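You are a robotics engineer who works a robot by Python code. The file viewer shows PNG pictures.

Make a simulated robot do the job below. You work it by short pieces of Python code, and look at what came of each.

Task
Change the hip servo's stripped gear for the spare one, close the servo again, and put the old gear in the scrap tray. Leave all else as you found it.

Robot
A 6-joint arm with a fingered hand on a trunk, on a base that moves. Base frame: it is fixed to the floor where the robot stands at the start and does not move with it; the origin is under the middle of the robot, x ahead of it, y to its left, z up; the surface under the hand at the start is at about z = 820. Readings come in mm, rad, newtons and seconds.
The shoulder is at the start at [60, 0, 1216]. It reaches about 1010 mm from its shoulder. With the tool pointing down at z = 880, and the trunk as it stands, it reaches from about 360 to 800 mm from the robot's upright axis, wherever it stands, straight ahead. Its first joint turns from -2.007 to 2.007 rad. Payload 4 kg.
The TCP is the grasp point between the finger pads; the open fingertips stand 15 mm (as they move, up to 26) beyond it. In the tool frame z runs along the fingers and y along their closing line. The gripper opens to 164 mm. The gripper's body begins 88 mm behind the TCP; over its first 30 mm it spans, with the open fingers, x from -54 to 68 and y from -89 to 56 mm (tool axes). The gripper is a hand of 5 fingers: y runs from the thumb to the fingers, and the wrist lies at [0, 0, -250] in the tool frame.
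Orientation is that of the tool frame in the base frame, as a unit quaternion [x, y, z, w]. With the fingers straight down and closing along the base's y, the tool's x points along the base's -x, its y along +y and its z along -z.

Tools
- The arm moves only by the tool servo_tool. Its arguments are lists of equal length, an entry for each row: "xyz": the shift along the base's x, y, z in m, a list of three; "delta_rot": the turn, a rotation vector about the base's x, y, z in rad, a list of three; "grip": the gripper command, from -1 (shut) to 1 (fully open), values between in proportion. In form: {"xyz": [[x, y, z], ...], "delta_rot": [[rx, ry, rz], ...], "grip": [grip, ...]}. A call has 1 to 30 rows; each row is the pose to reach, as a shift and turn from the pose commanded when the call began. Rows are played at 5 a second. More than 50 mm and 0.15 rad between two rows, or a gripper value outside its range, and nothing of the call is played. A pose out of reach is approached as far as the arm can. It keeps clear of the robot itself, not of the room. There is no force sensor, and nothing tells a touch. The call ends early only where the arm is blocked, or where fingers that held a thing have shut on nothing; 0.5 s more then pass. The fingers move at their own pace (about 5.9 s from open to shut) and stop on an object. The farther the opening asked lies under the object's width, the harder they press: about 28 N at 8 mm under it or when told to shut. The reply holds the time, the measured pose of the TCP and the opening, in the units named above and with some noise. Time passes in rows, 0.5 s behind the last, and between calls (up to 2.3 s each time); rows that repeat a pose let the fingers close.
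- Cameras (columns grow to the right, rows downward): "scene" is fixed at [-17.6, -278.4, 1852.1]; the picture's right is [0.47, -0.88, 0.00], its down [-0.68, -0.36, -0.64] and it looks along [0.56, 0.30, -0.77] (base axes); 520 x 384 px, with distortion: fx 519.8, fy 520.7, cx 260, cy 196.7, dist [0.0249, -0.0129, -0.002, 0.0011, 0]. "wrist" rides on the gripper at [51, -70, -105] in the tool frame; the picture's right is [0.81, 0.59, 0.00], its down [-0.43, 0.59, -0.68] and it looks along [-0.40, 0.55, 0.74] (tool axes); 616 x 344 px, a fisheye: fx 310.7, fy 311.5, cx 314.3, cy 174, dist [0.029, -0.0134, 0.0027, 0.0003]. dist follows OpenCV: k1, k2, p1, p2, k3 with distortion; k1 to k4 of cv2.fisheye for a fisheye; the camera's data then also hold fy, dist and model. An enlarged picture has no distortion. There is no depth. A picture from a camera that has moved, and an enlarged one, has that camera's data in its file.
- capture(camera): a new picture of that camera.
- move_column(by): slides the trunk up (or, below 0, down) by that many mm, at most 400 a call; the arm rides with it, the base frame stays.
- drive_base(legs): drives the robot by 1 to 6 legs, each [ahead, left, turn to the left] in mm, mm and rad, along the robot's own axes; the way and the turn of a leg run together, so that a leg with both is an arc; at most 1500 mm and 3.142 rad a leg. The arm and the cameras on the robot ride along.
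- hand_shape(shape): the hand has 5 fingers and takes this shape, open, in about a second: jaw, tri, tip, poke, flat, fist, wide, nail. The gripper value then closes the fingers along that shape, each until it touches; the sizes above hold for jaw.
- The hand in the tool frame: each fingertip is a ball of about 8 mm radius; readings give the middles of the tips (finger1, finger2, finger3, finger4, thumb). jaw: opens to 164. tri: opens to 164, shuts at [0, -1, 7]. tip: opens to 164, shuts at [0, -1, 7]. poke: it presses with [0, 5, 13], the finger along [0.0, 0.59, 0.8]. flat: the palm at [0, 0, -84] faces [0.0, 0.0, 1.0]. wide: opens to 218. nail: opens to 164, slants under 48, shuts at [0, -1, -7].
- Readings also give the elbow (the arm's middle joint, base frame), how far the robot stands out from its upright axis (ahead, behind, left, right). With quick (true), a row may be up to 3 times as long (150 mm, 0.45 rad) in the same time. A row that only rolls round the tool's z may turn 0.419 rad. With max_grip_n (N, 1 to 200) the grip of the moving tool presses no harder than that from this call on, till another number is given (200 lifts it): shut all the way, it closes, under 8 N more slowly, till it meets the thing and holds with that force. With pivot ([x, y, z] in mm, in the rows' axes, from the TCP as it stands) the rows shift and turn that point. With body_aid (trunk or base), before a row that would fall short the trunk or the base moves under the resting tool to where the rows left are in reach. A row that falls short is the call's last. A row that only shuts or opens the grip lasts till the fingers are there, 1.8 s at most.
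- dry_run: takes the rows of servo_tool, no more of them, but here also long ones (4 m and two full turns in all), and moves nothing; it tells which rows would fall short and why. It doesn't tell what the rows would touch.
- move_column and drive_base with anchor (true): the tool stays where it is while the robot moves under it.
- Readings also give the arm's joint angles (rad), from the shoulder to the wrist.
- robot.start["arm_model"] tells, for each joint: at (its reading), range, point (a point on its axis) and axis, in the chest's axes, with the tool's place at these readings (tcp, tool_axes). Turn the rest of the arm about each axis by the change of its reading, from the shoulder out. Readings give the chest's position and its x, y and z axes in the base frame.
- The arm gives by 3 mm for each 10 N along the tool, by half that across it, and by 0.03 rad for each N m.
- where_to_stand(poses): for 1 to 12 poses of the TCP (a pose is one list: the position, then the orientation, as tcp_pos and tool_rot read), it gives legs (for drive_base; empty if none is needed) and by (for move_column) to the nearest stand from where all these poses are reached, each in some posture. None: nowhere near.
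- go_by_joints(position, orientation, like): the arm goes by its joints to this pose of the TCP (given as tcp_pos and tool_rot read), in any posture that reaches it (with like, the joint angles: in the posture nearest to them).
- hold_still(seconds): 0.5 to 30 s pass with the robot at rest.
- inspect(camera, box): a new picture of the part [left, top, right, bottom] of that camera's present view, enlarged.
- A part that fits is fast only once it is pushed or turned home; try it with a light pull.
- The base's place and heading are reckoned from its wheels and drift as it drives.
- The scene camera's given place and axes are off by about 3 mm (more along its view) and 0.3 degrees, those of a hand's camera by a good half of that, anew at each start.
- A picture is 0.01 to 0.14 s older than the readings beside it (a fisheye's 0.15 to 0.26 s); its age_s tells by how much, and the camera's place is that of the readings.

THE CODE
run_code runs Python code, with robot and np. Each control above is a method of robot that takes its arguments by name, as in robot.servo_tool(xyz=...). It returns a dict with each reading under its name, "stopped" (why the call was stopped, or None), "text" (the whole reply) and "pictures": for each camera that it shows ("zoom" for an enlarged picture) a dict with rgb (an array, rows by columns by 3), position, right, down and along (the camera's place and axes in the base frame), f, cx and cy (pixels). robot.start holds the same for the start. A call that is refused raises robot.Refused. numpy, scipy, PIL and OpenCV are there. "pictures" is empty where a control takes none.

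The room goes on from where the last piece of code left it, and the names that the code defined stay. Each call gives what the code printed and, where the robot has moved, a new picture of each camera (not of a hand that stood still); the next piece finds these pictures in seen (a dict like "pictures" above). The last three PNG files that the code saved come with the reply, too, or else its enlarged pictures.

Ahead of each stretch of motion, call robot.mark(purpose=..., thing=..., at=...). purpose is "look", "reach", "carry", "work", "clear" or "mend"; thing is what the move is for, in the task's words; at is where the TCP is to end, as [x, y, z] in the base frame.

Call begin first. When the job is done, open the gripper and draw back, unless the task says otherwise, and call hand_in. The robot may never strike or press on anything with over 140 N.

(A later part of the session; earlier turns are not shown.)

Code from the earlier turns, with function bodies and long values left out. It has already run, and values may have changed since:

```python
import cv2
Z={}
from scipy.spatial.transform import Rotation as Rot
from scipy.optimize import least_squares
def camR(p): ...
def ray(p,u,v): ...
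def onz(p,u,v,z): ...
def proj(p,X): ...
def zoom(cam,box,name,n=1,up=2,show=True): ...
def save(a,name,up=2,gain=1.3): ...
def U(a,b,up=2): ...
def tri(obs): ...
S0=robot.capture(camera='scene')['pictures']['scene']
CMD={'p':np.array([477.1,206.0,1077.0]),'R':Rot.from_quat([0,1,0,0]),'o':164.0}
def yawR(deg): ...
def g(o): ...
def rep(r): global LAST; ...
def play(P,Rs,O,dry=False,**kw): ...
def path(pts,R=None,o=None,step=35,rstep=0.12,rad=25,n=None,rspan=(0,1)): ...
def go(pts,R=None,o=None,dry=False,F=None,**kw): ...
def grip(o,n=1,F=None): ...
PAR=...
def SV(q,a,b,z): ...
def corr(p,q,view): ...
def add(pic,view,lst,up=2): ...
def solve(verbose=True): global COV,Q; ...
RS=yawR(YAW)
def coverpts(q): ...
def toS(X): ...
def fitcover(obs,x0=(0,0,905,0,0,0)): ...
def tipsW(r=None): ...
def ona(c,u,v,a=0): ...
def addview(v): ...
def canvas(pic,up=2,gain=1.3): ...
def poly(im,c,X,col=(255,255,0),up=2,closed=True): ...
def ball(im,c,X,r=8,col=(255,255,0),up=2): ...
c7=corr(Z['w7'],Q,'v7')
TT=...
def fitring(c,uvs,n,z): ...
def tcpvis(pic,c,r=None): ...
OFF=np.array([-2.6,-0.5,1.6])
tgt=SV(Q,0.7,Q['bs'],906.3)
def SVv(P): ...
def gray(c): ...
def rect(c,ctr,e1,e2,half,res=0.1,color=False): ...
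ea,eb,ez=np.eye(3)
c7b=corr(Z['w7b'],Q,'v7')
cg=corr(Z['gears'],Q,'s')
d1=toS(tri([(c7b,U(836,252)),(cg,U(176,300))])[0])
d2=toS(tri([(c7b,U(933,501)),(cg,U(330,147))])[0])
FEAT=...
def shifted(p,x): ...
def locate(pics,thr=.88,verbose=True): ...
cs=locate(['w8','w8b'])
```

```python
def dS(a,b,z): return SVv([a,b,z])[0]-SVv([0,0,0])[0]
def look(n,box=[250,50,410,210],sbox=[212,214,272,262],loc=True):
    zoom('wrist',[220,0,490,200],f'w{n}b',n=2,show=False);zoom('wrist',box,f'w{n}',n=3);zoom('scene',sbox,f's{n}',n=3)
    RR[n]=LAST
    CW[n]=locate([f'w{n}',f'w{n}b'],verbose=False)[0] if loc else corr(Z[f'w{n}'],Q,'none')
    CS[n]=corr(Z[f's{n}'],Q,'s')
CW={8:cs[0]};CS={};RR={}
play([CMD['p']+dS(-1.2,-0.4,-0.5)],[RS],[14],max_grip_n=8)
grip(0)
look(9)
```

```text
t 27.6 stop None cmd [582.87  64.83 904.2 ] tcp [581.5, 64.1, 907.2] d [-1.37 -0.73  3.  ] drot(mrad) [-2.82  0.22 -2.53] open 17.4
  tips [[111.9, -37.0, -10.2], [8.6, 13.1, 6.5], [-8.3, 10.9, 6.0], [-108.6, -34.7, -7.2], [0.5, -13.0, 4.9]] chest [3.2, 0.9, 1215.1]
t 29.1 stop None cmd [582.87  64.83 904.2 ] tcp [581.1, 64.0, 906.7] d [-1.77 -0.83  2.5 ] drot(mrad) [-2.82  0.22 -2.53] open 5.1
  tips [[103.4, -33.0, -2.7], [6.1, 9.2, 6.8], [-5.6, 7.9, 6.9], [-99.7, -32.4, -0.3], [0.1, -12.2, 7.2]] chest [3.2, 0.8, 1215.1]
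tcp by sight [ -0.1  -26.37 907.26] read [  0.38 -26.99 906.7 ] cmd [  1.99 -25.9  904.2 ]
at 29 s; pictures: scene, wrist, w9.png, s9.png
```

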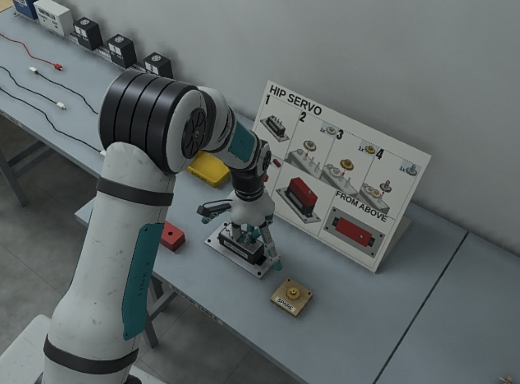

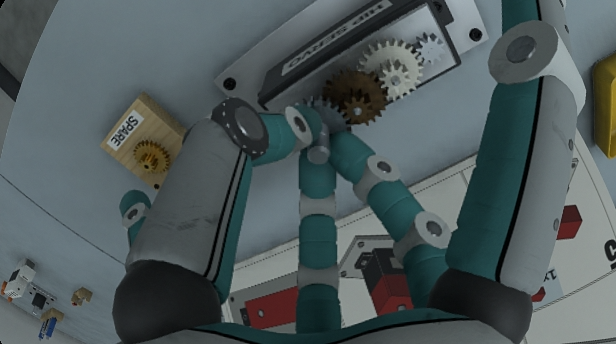

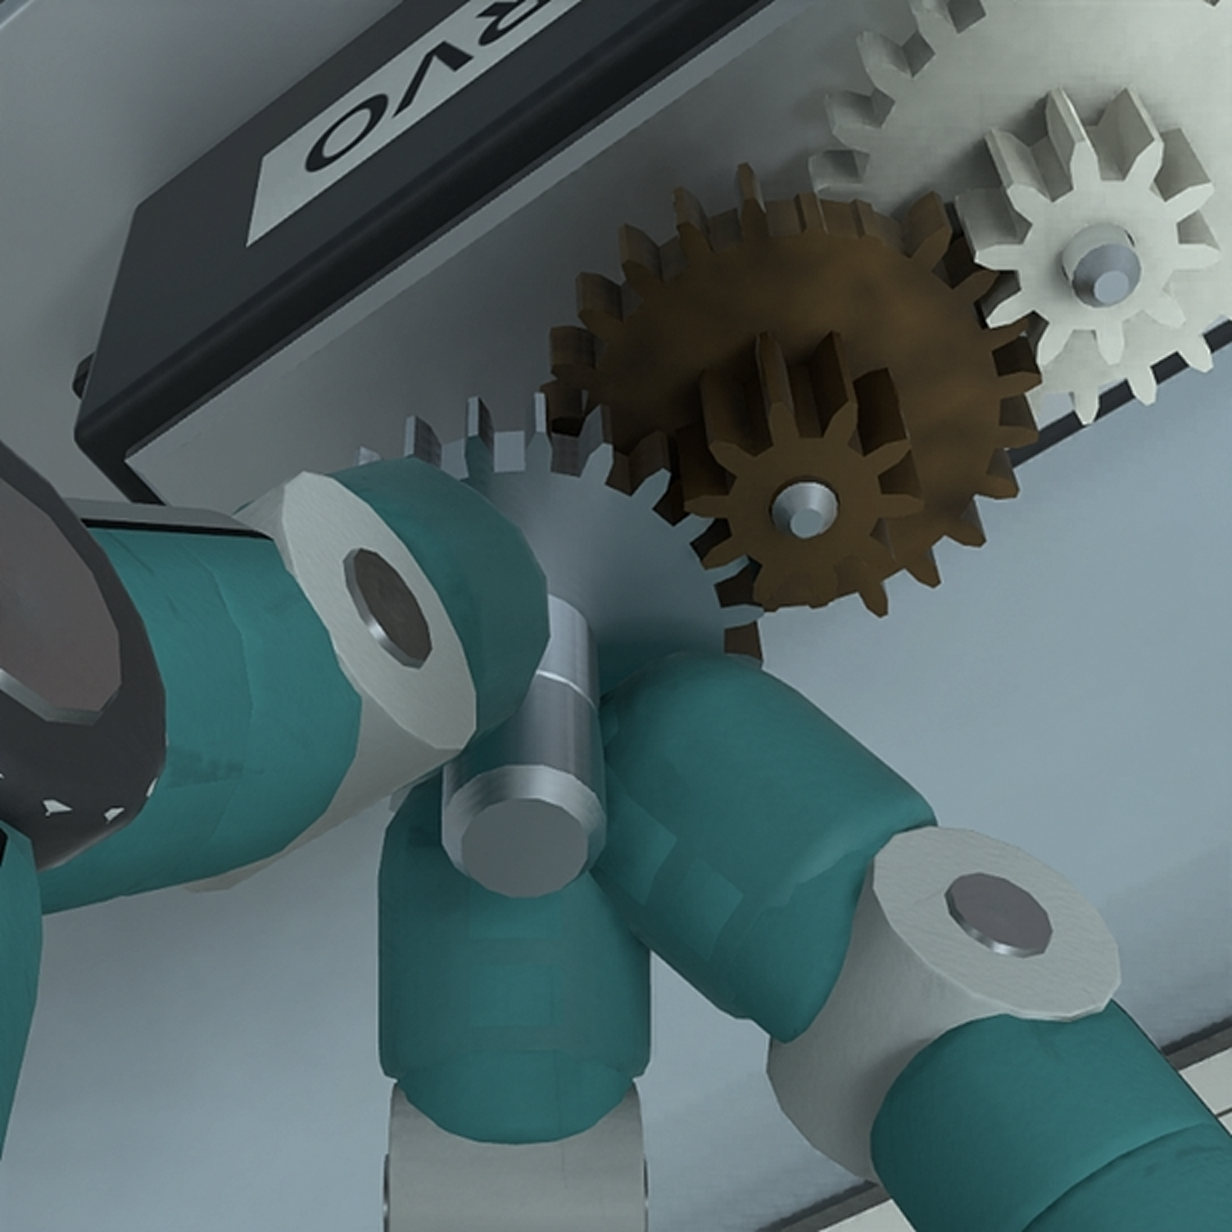

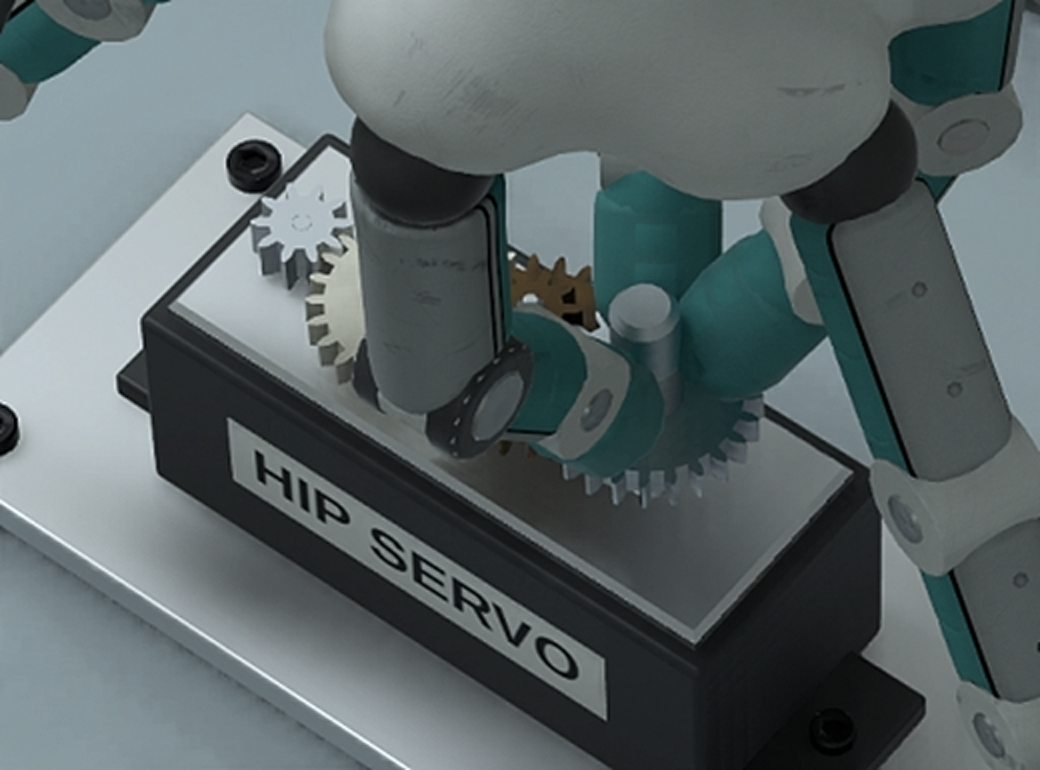

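```python
OUT_GRIP=dict(cmd=CMD['p'].copy(),r=LAST)
c=CMD['p'].copy()
robot.mark(purpose='carry',thing="the output gear",at=SV(Q,-95,-20,845).round(1).tolist())
zs_=[2,5,9,13,18,23,28]
play([c+dS(0.7,0,z) for z in zs_],[RS]*len(zs_),[0]*len(zs_))
look(10,box=[250,30,410,190])
```

```text
t 30.9 stop None cmd [583.56  64.72 932.2 ] tcp [581.9, 65.4, 932.7] d [-1.66  0.68  0.5 ] drot(mrad) [-2.82  0.22 -2.53] open 4.9
  tips [[89.3, -28.8, 5.0], [6.3, 8.4, 6.9], [-5.6, 7.9, 6.9], [-95.2, -30.8, 2.6], [-0.9, -11.4, 7.8]] chest [3.1, 0.8, 1215.1]
tcp by sight [  0.71 -25.13 931.76] read [  0.94 -25.49 932.7 ] cmd [  2.69 -25.9  932.2 ]
at 31 s; pictures: scene, wrist, w10.png, s10.png
```

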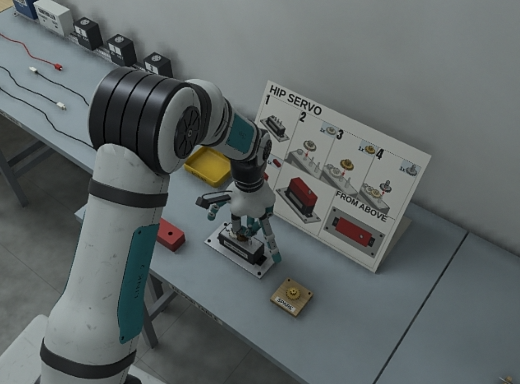

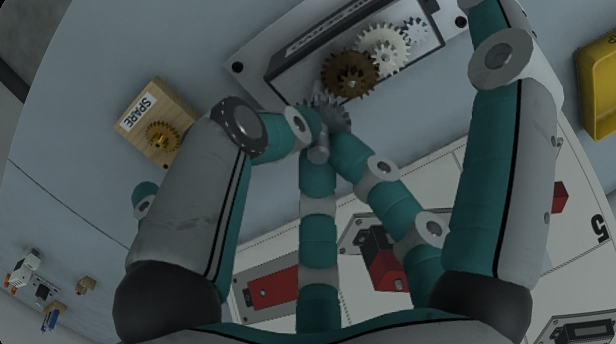

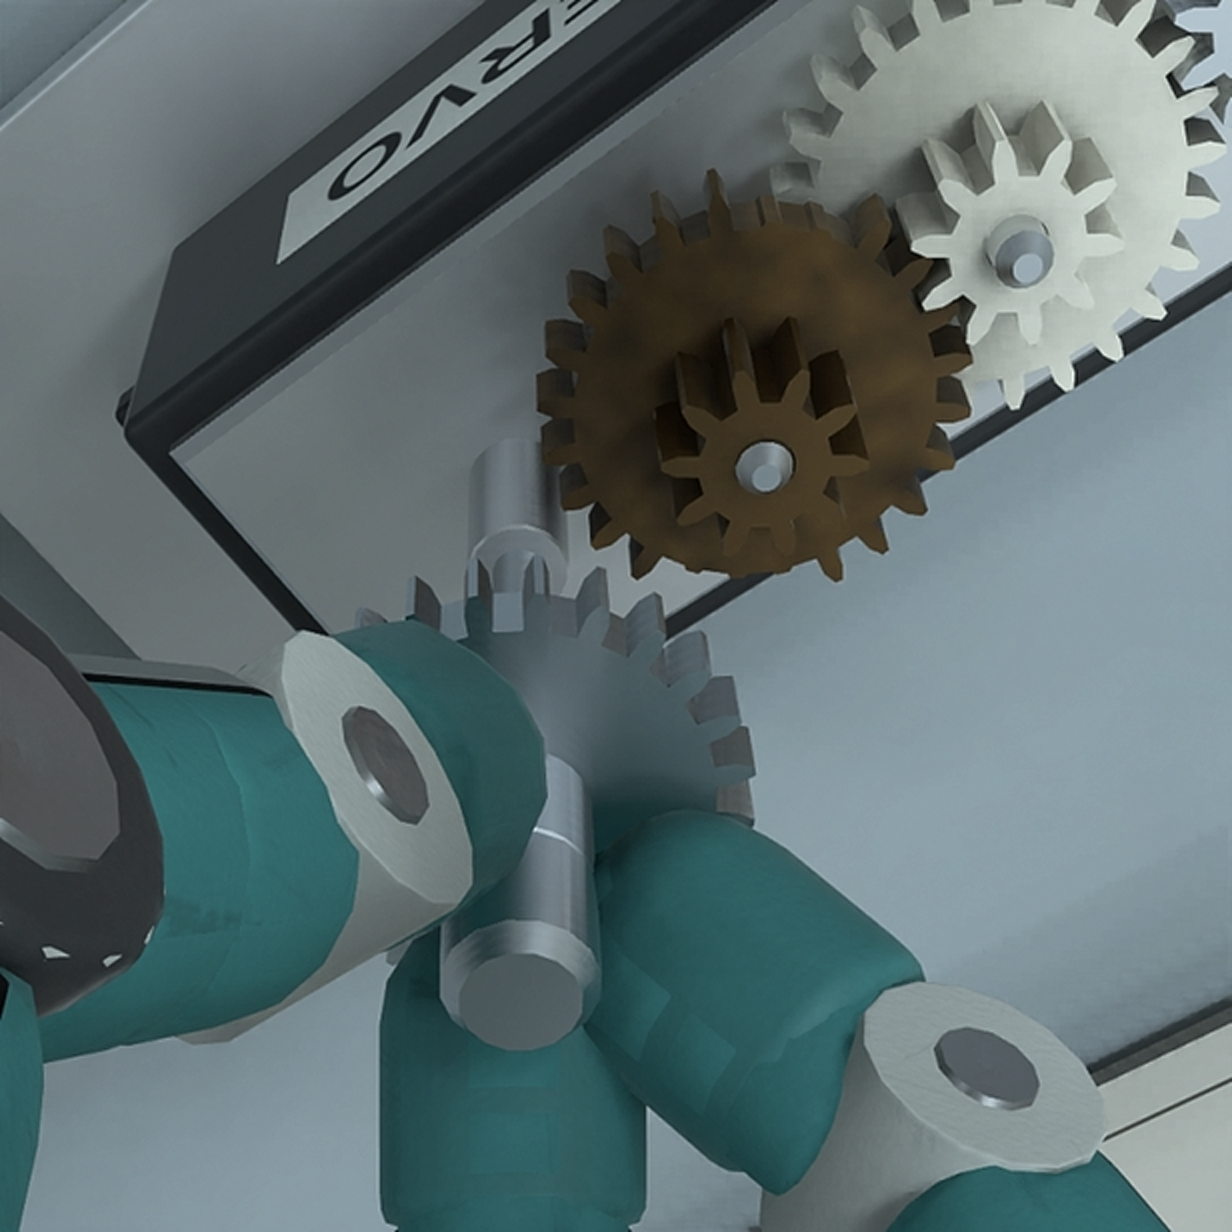

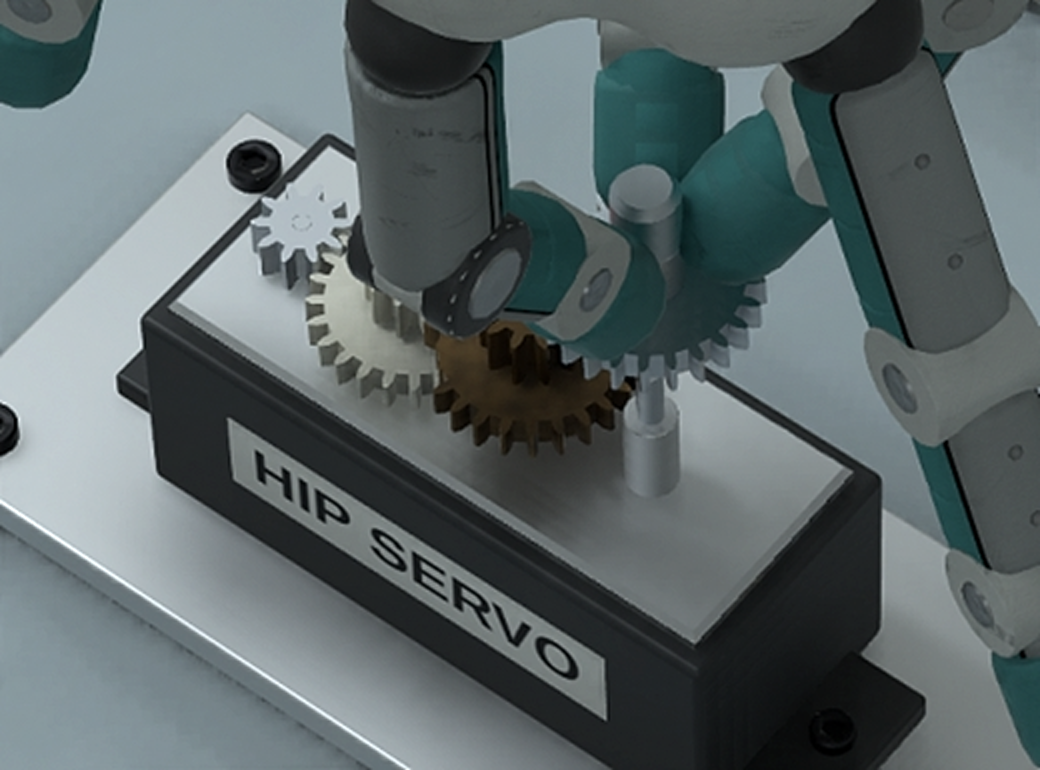

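```python
print('collar',ona(CS[10],*U(651,416)), ona(CW[10],*U(517,571)))
top=toS(tri([(CW[10],U(520,1000)),(CS[10],U(643,187))])[0]);print('shaft top',top)
zc=882.5
dz=LAST['tcp_pos'][2]-0.5-(top[2]-(Q['zs']-zc));print('tcp over gear bottom',dz)
OFF=np.array([-2.0,-0.4,2.2])
tgt=SV(Q,-108,-10,819.8+dz)
c=CMD['p'].copy();t=tgt-OFF
robot.mark(purpose='carry',thing="the output gear",at=tgt.round(1).tolist())
P,Rs,O=path([c+[0,0,10],[t[0],t[1],c[2]+10],t+[0,0,8]],rad=35,step=30)
P+= [t+[0,0,4],t+[0,0,1.5],t];Rs+=[RS]*3;O+=[0]*3
play(P,Rs,O)
def sbox(X,w=30,h=24):
    uv=proj(corr(S0,Q,'s'),X)[0];return [uv[0]-w,uv[1]-h,uv[0]+w,uv[1]+h]
SB_OUT=sbox(tgt-[0,0,10])
look(11,sbox=SB_OUT,loc=False)
zoom('scene',[212,214,272,262],'gears2',n=4);
```

```text
collar [  0.   -26.53 881.79] [  0.   -26.65 881.86]
shaft top [ -0.52 -26.26 935.54]
tcp over gear bottom 22.647969785489977
t 33.7 stop None cmd [478.8   98.39 840.25] tcp [477.3, 99.1, 841.0] d [-1.5   0.71  0.75] drot(mrad) [-2.82  0.22 -2.53] open 5.3
  tips [[89.3, -28.8, 5.0], [5.8, 7.9, 6.2], [-5.1, 6.3, 7.5], [-95.2, -30.8, 2.6], [-0.9, -11.4, 7.8]] chest [2.9, 1.0, 1215.1]
at 34 s; pictures: scene, wrist, w11.png, s11.png, gears2.png
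```

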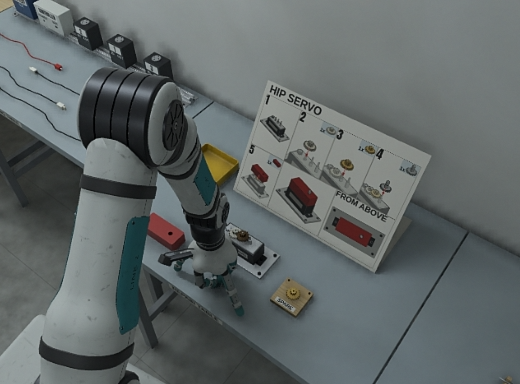

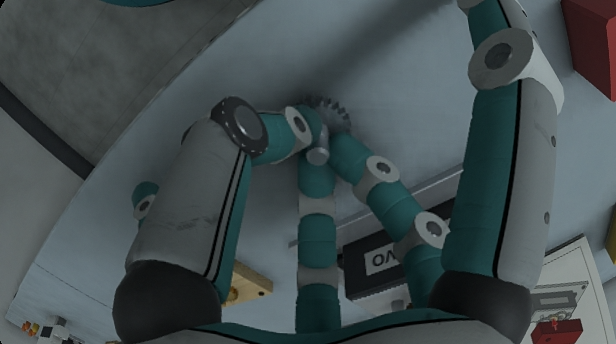

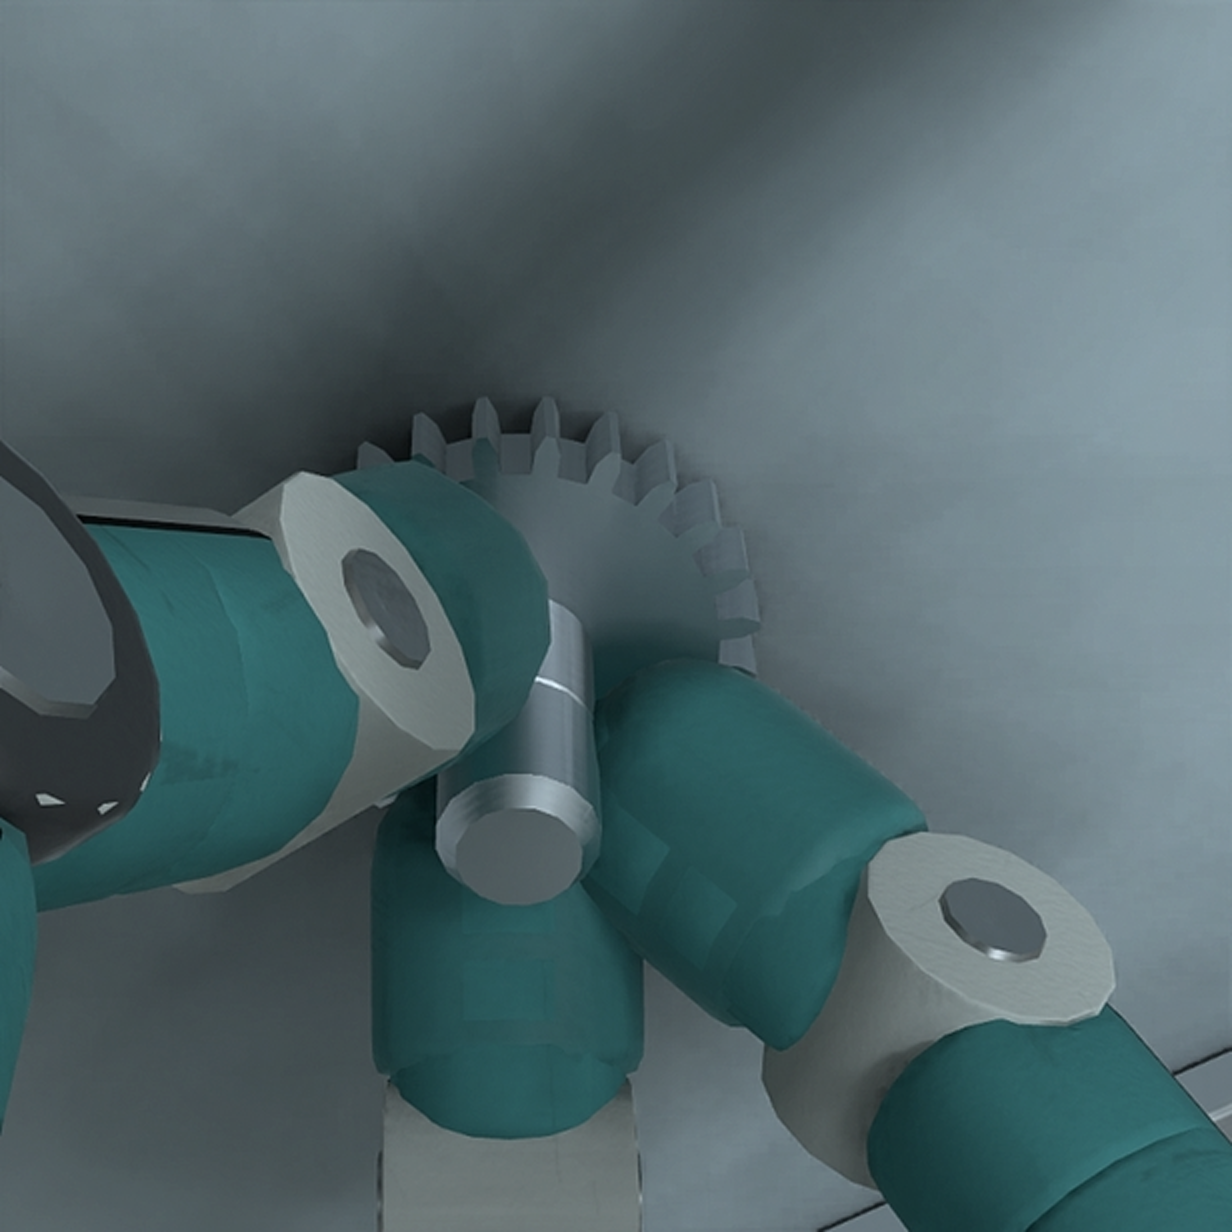

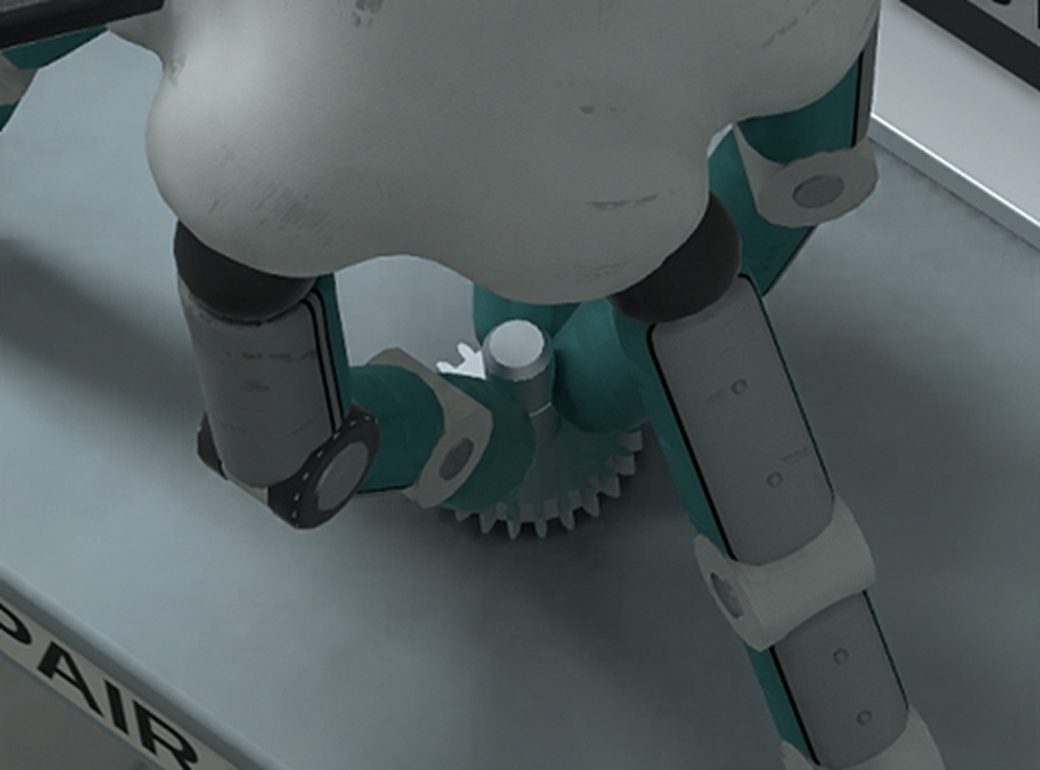

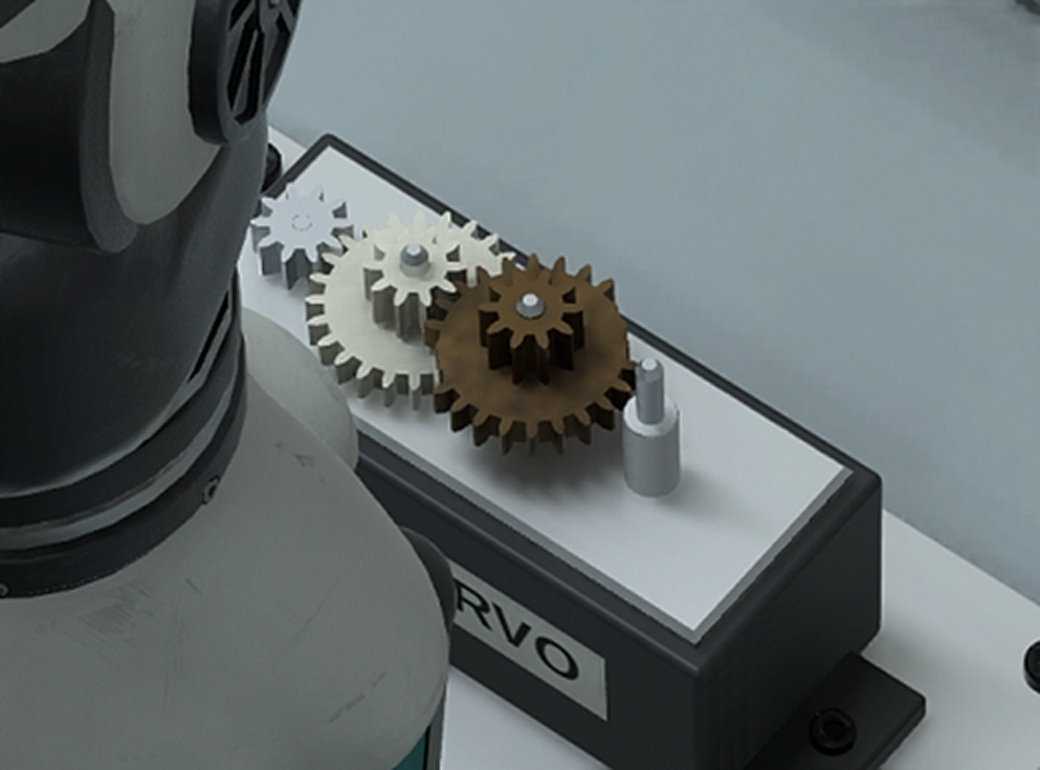

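```python
OUT_SET=dict(cmd=CMD['p'].copy(),r=LAST)
for n,w_,s_ in((9,(524,847),(641,305)),(10,(520,1000),(643,187)),(11,(519,857),(516,343))):
    X,e=tri([(CW[n],U(*w_)),(CS[n],U(*s_))]);print(n,toS(X),e,'in cam',camR(CW[n])@(X-CW[n]['position']))
X,e=tri([(CW[8],U(512,836)),(cg,U(649,303))]);print(toS(X),e)
print('pin3',ona(cg,*U(650,364)))
L=LAST
for n in (9,10):
    LAST=RR[n];locate([f'w{n}',f'w{n}b'])
LAST=L
# spare
csp=corr(Z['spare'],Q,'s')
for zb in (830,832,834): print([toS(onz(csp,*U(*q),zb)) for q in[(166,411),(457,63),(865,321),(580,686)]])
print([toS(onz(csp,*U(*q),820)) for q in[(166,449),(580,724)]])
```

```text
9 [ -0.89 -25.93 908.95] [0.03, 0.03] in cam [  2.03  -6.84 131.67]
10 [ -0.52 -26.26 935.54] [0.5, 0.5] in cam [  2.1   -6.5  130.52]
11 [-108.84   -9.99  845.62] [0.27, 0.27] in cam [  1.52  -6.44 131.28]
[  0.14 -26.47 908.56] [0.16, 0.16]
pin3 [  0.   -26.59 894.48]
locate [ 0.1  -0.32 -0.93  1.08 -0.93 -0.73] [(0, 0.4), (1, 0.4), (8, 0.5), (9, 1.3), (0, 0.2), (1, 0.2), (2, 0.1), (3, 0.1), (4, 0.1), (5, 0.1), (6, 0.1), (7, 0.2), (8, 0.3), (9, 0.3), (10, 0.4), (11, 0.4), (12, 2.2), (14, 0.7), (17, 0.1), (21, 0.0)]
tcp by sight [ -0.1  -26.37 907.26] read [  0.38 -26.99 906.7 ] cmd [-106.09   -9.29  840.25]
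locate [-0.24 -1.11  0.42  1.31 -2.92  0.13] [(0, 0.3), (1, 0.3), (2, 0.3), (8, 0.6), (9, 0.4), (0, 0.2), (1, 0.1), (2, 0.1), (3, 0.1), (4, 0.1), (5, 0.1), (6, 0.2), (7, 0.2), (8, 0.3), (9, 0.1), (10, 0.1), (11, 0.2), (12, 0.1), (14, 0.4), (17, 0.6), (18, 0.3)]
tcp by sight [  0.71 -25.13 931.76] read [  0.94 -25.49 932.7 ] cmd [-106.09   -9.29  840.25]
[array([ -70.06, -135.73,  830.  ]), array([  -0.43, -135.68,  830.  ]), array([  -0.08, -204.75,  830.  ]), array([ -69.78, -204.84,  830.  ])]
[array([ -70.97, -136.36,  832.  ]), array([  -1.48, -136.31,  832.  ]), array([  -1.13, -205.26,  832.  ]), array([ -70.69, -205.35,  832.  ])]
[array([ -71.88, -137.  ,  834.  ]), array([  -2.52, -136.95,  834.  ]), array([  -2.18, -205.76,  834.  ]), array([ -71.6 , -205.85,  834.  ])]
[array([ -70.27, -136.06,  820.  ]), array([ -69.88, -205.55,  820.  ])]
at 34 s; pictures: none, as the robot has not moved
```

```python
p=zoom('wrist',[220,0,490,200],'w11c',n=2,show=False)
print(p['age_s'],Z['w11b']['age_s'],p['position'],Z['w11b']['position'],np.abs(p['rgb'].astype(int)-Z['w11b']['rgb']).max(), robot.capture(camera='wrist')['taken'])
p=zoom('scene',[278,279,308,305],'spare2',n=6)
csp=corr(p,Q,'s')
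I,_=rect(csp,(-36,-171,836),ea,eb,24,res=.05,color=True);save(I,'rs',1)
```

```text
0.153 0.153 [416.4 158.  946.6] [416.4 158.  946.6] 10
at 34 s; pictures: spare2.png, rs.png
```

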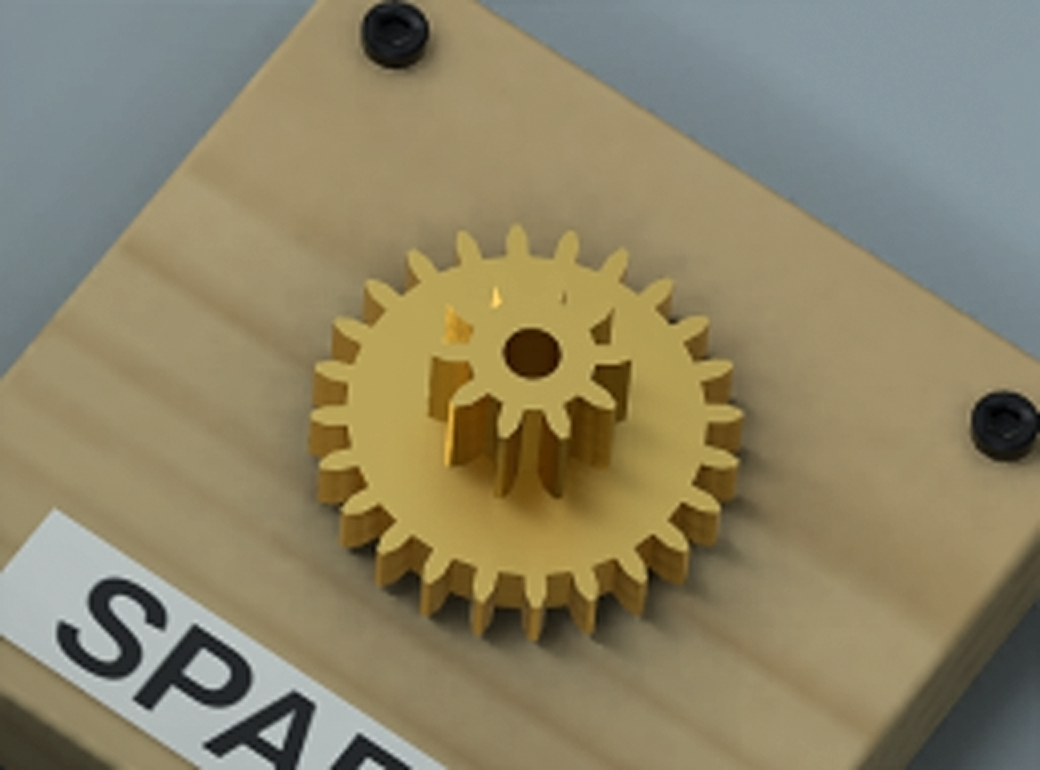

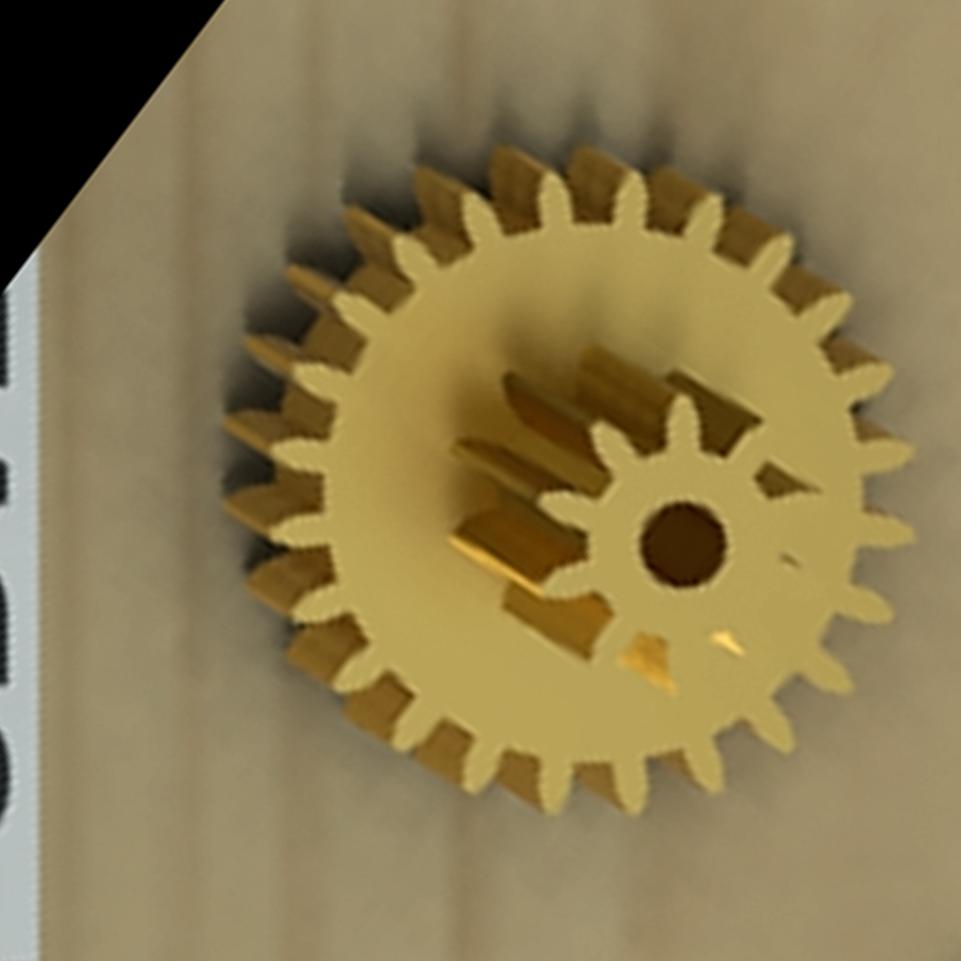

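```python
c=CMD['p'].copy()
robot.mark(purpose='clear',thing="the output gear",at=(c+[-1.5,0.5,40]).round(1).tolist())
grip(26)
OFF=dS(-1.8,-0.5,2.4)
tgt=SV(Q,1.0,Q['b2'],896.3)
robot.mark(purpose='reach',thing="the stripped gear",at=tgt.round(1).tolist())
t=tgt-OFF
P,Rs,O=path([[c[0],c[1],945],[t[0],t[1],945],t+[0,0,7]],rad=35,step=34)
P+= [t+[0,0,3],t+[0,0,.8],t];Rs+=[RS]*3;O+=[26]*3
print(np.array([toS(p) for p in P]))
play(P,Rs,O)
look(12)
```

```text
t 35.2 stop None cmd [478.8   98.39 840.25] tcp [477.2, 99.1, 840.9] d [-1.6   0.71  0.65] drot(mrad) [-2.82  0.22 -2.53] open 26.3
  tips [[110.6, -36.6, -9.3], [13.5, 17.1, 5.7], [-13.9, 17.6, 7.0], [-109.8, -36.0, -7.7], [0.5, -21.5, 6.2]] chest [2.9, 1.1, 1215.1]
[[-106.09   -9.29  849.36]
 [-106.09   -9.29  876.35]
 [-106.09   -9.29  909.16]
 [ -94.58   -8.78  938.53]
 [ -63.1    -7.37  945.  ]
 [ -30.32   -5.92  945.  ]
 [  -0.38   -4.58  936.45]
 [   2.8    -4.44  910.02]
 [   2.8    -4.44  900.9 ]
 [   2.8    -4.44  896.9 ]
 [   2.8    -4.44  894.7 ]
 [   2.8    -4.44  893.9 ]]
t 38.0 stop None cmd [587.08  85.88 893.9 ] tcp [586.0, 86.0, 895.2] d [-1.08  0.12  1.3 ] drot(mrad) [-2.82  0.22 -2.53] open 26.3
  tips [[111.7, -35.9, -9.6], [13.5, 17.1, 5.7], [-13.9, 17.6, 7.0], [-112.3, -36.4, -11.1], [0.5, -21.5, 6.2]] chest [3.2, 1.0, 1215.1]
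tcp by sight [ -0.15  -3.92 895.33] read [  1.72  -4.5  895.2 ] cmd [  2.8   -4.44 893.9 ]
at 38 s; pictures: scene, wrist, w12.png, s12.png
```

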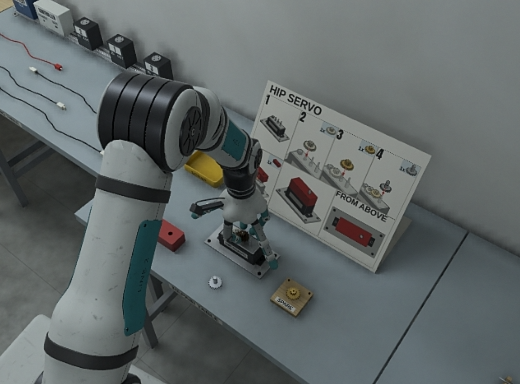

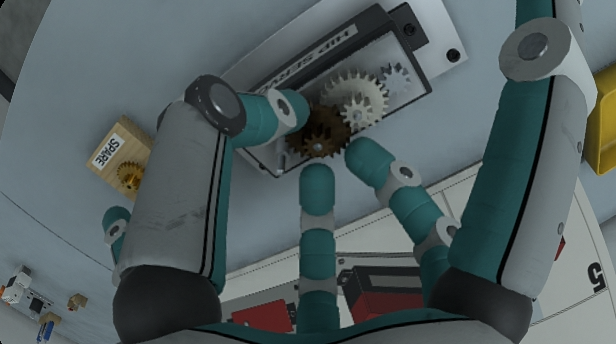

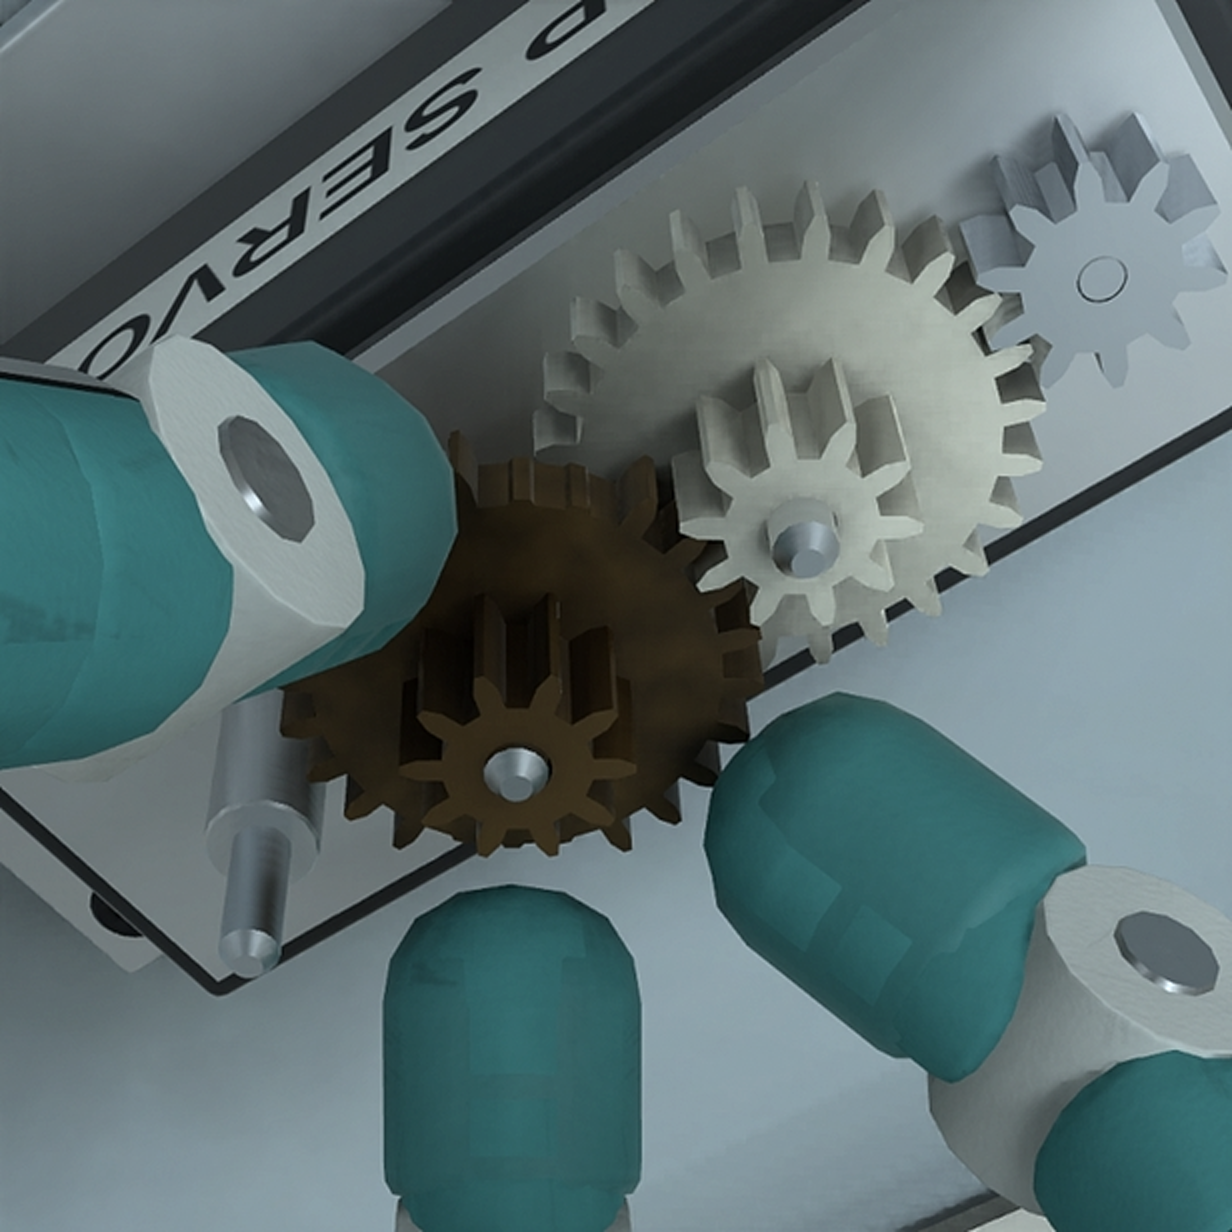

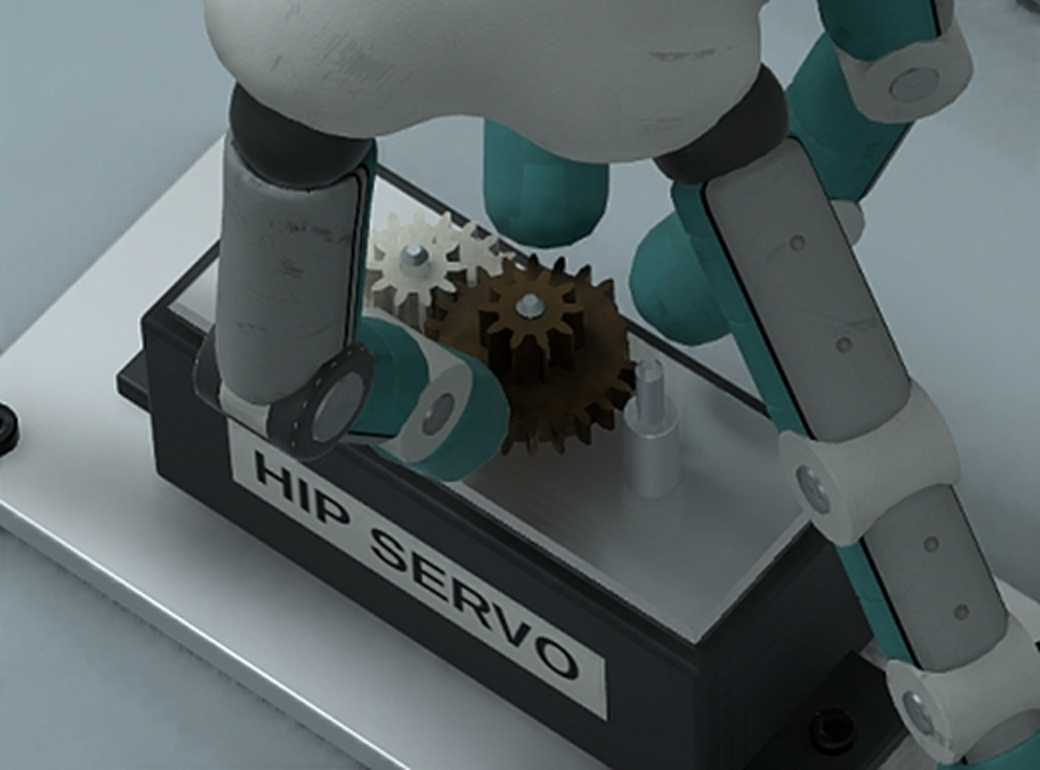

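```python
t=CMD['p']+dS(0.6,-0.7,0)
play([t,t],[RS]*2,[22,0],max_grip_n=8)
look(13)
```

```text
t 39.3 stop None cmd [587.56  85.1  893.9 ] tcp [585.7, 86.2, 895.1] d [-1.86  1.1   1.2 ] drot(mrad) [-1.3   1.52 -2.53] open 24.5
  tips [[96.2, -30.4, 1.8], [9.5, 15.8, 5.1], [-7.4, 11.0, 2.7], [-100.1, -32.4, 0.7], [0.2, -16.7, 4.4]] chest [3.1, 1.1, 1215.1]
tcp by sight [  0.19  -4.07 895.19] read [  1.39  -4.35 895.1 ] cmd [  3.4   -5.14 893.9 ]
at 39 s; pictures: scene, wrist, w13.png, s13.png
```

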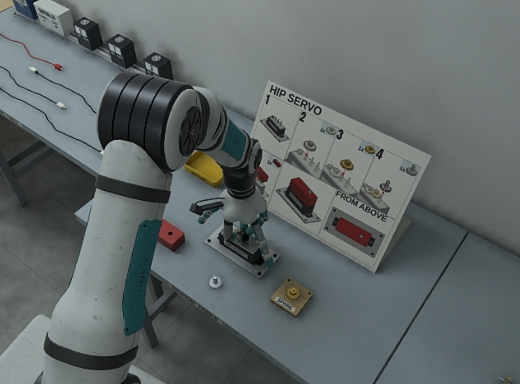

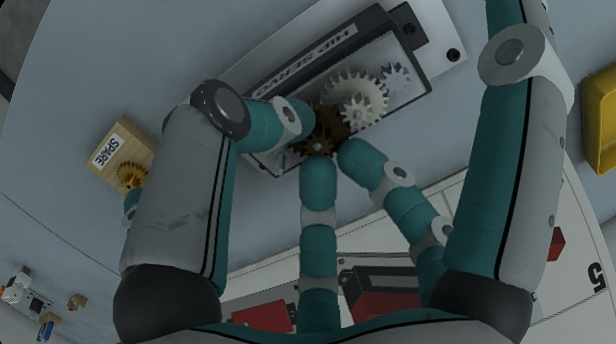

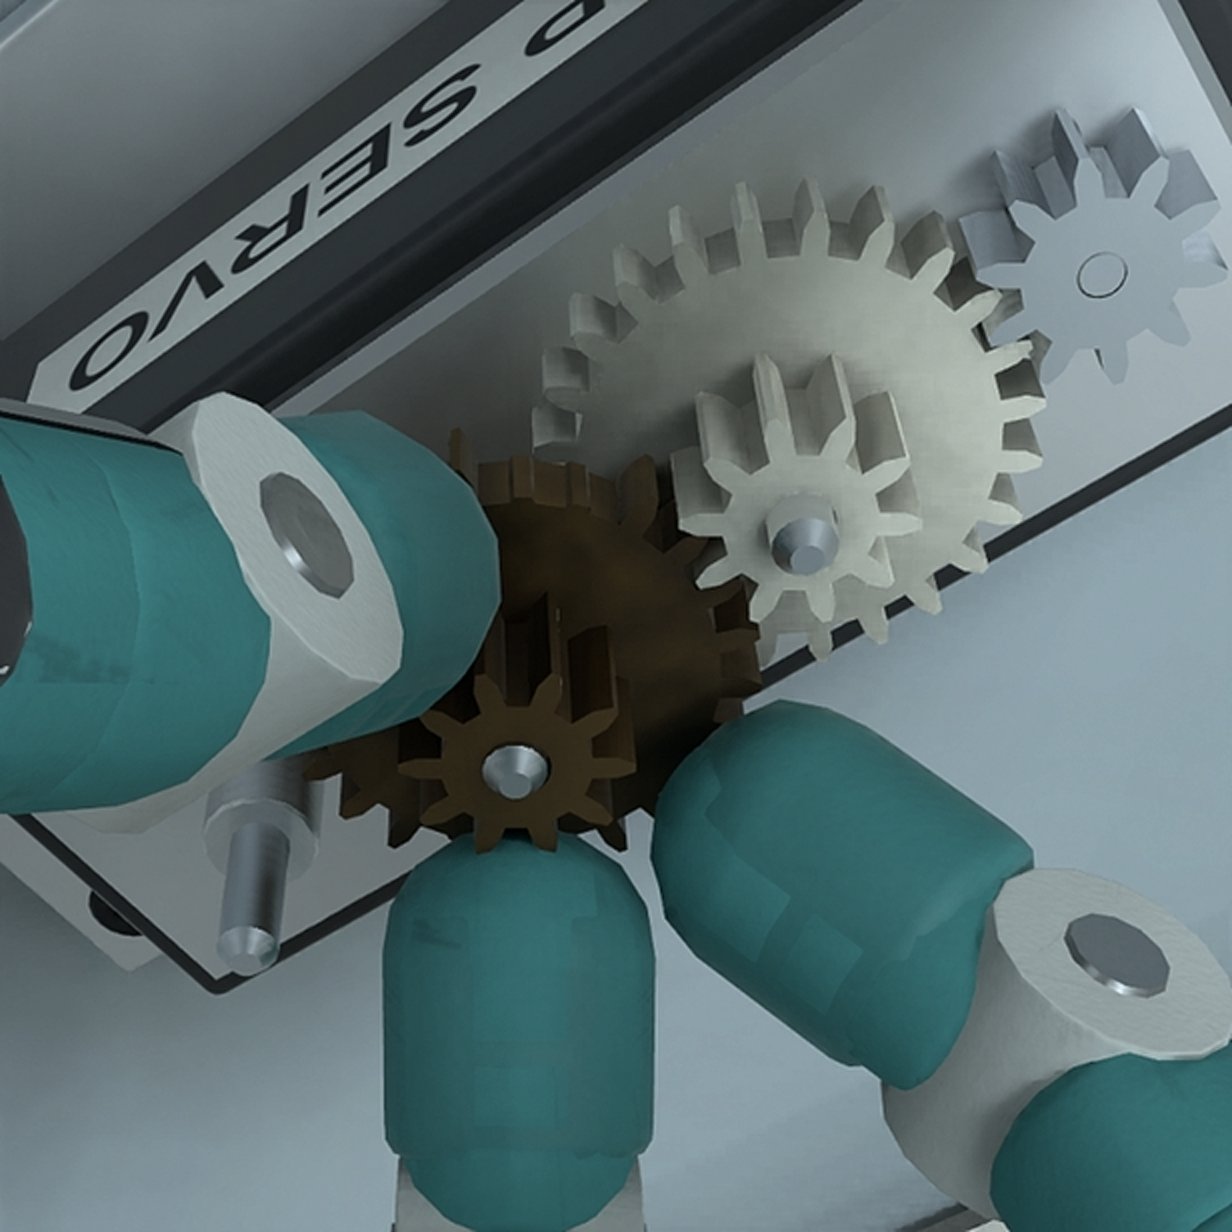

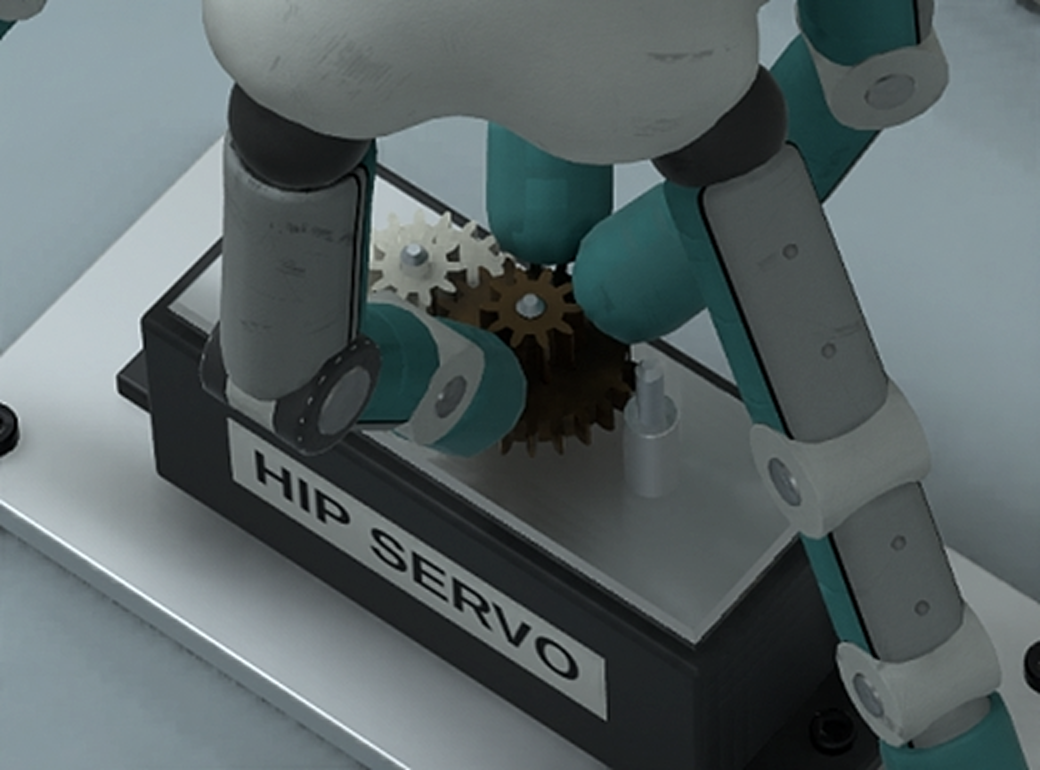

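```python
grip(0,n=3)
look(14)
```

```text
t 40.2 stop None cmd [587.56  85.1  893.9 ] tcp [585.8, 86.2, 895.1] d [-1.76  1.1   1.2 ] drot(mrad) [-1.3   1.52 -2.53] open 24.5
  tips [[92.2, -30.3, 5.3], [9.5, 15.8, 5.1], [-7.4, 11.0, 2.7], [-92.4, -30.1, 4.0], [0.2, -16.7, 4.4]] chest [3.1, 1.1, 1215.1]
tcp by sight [  0.26  -4.   895.15] read [  1.49  -4.33 895.1 ] cmd [  3.4   -5.14 893.9 ]
at 40 s; pictures: scene, wrist, w14.png, s14.png
```

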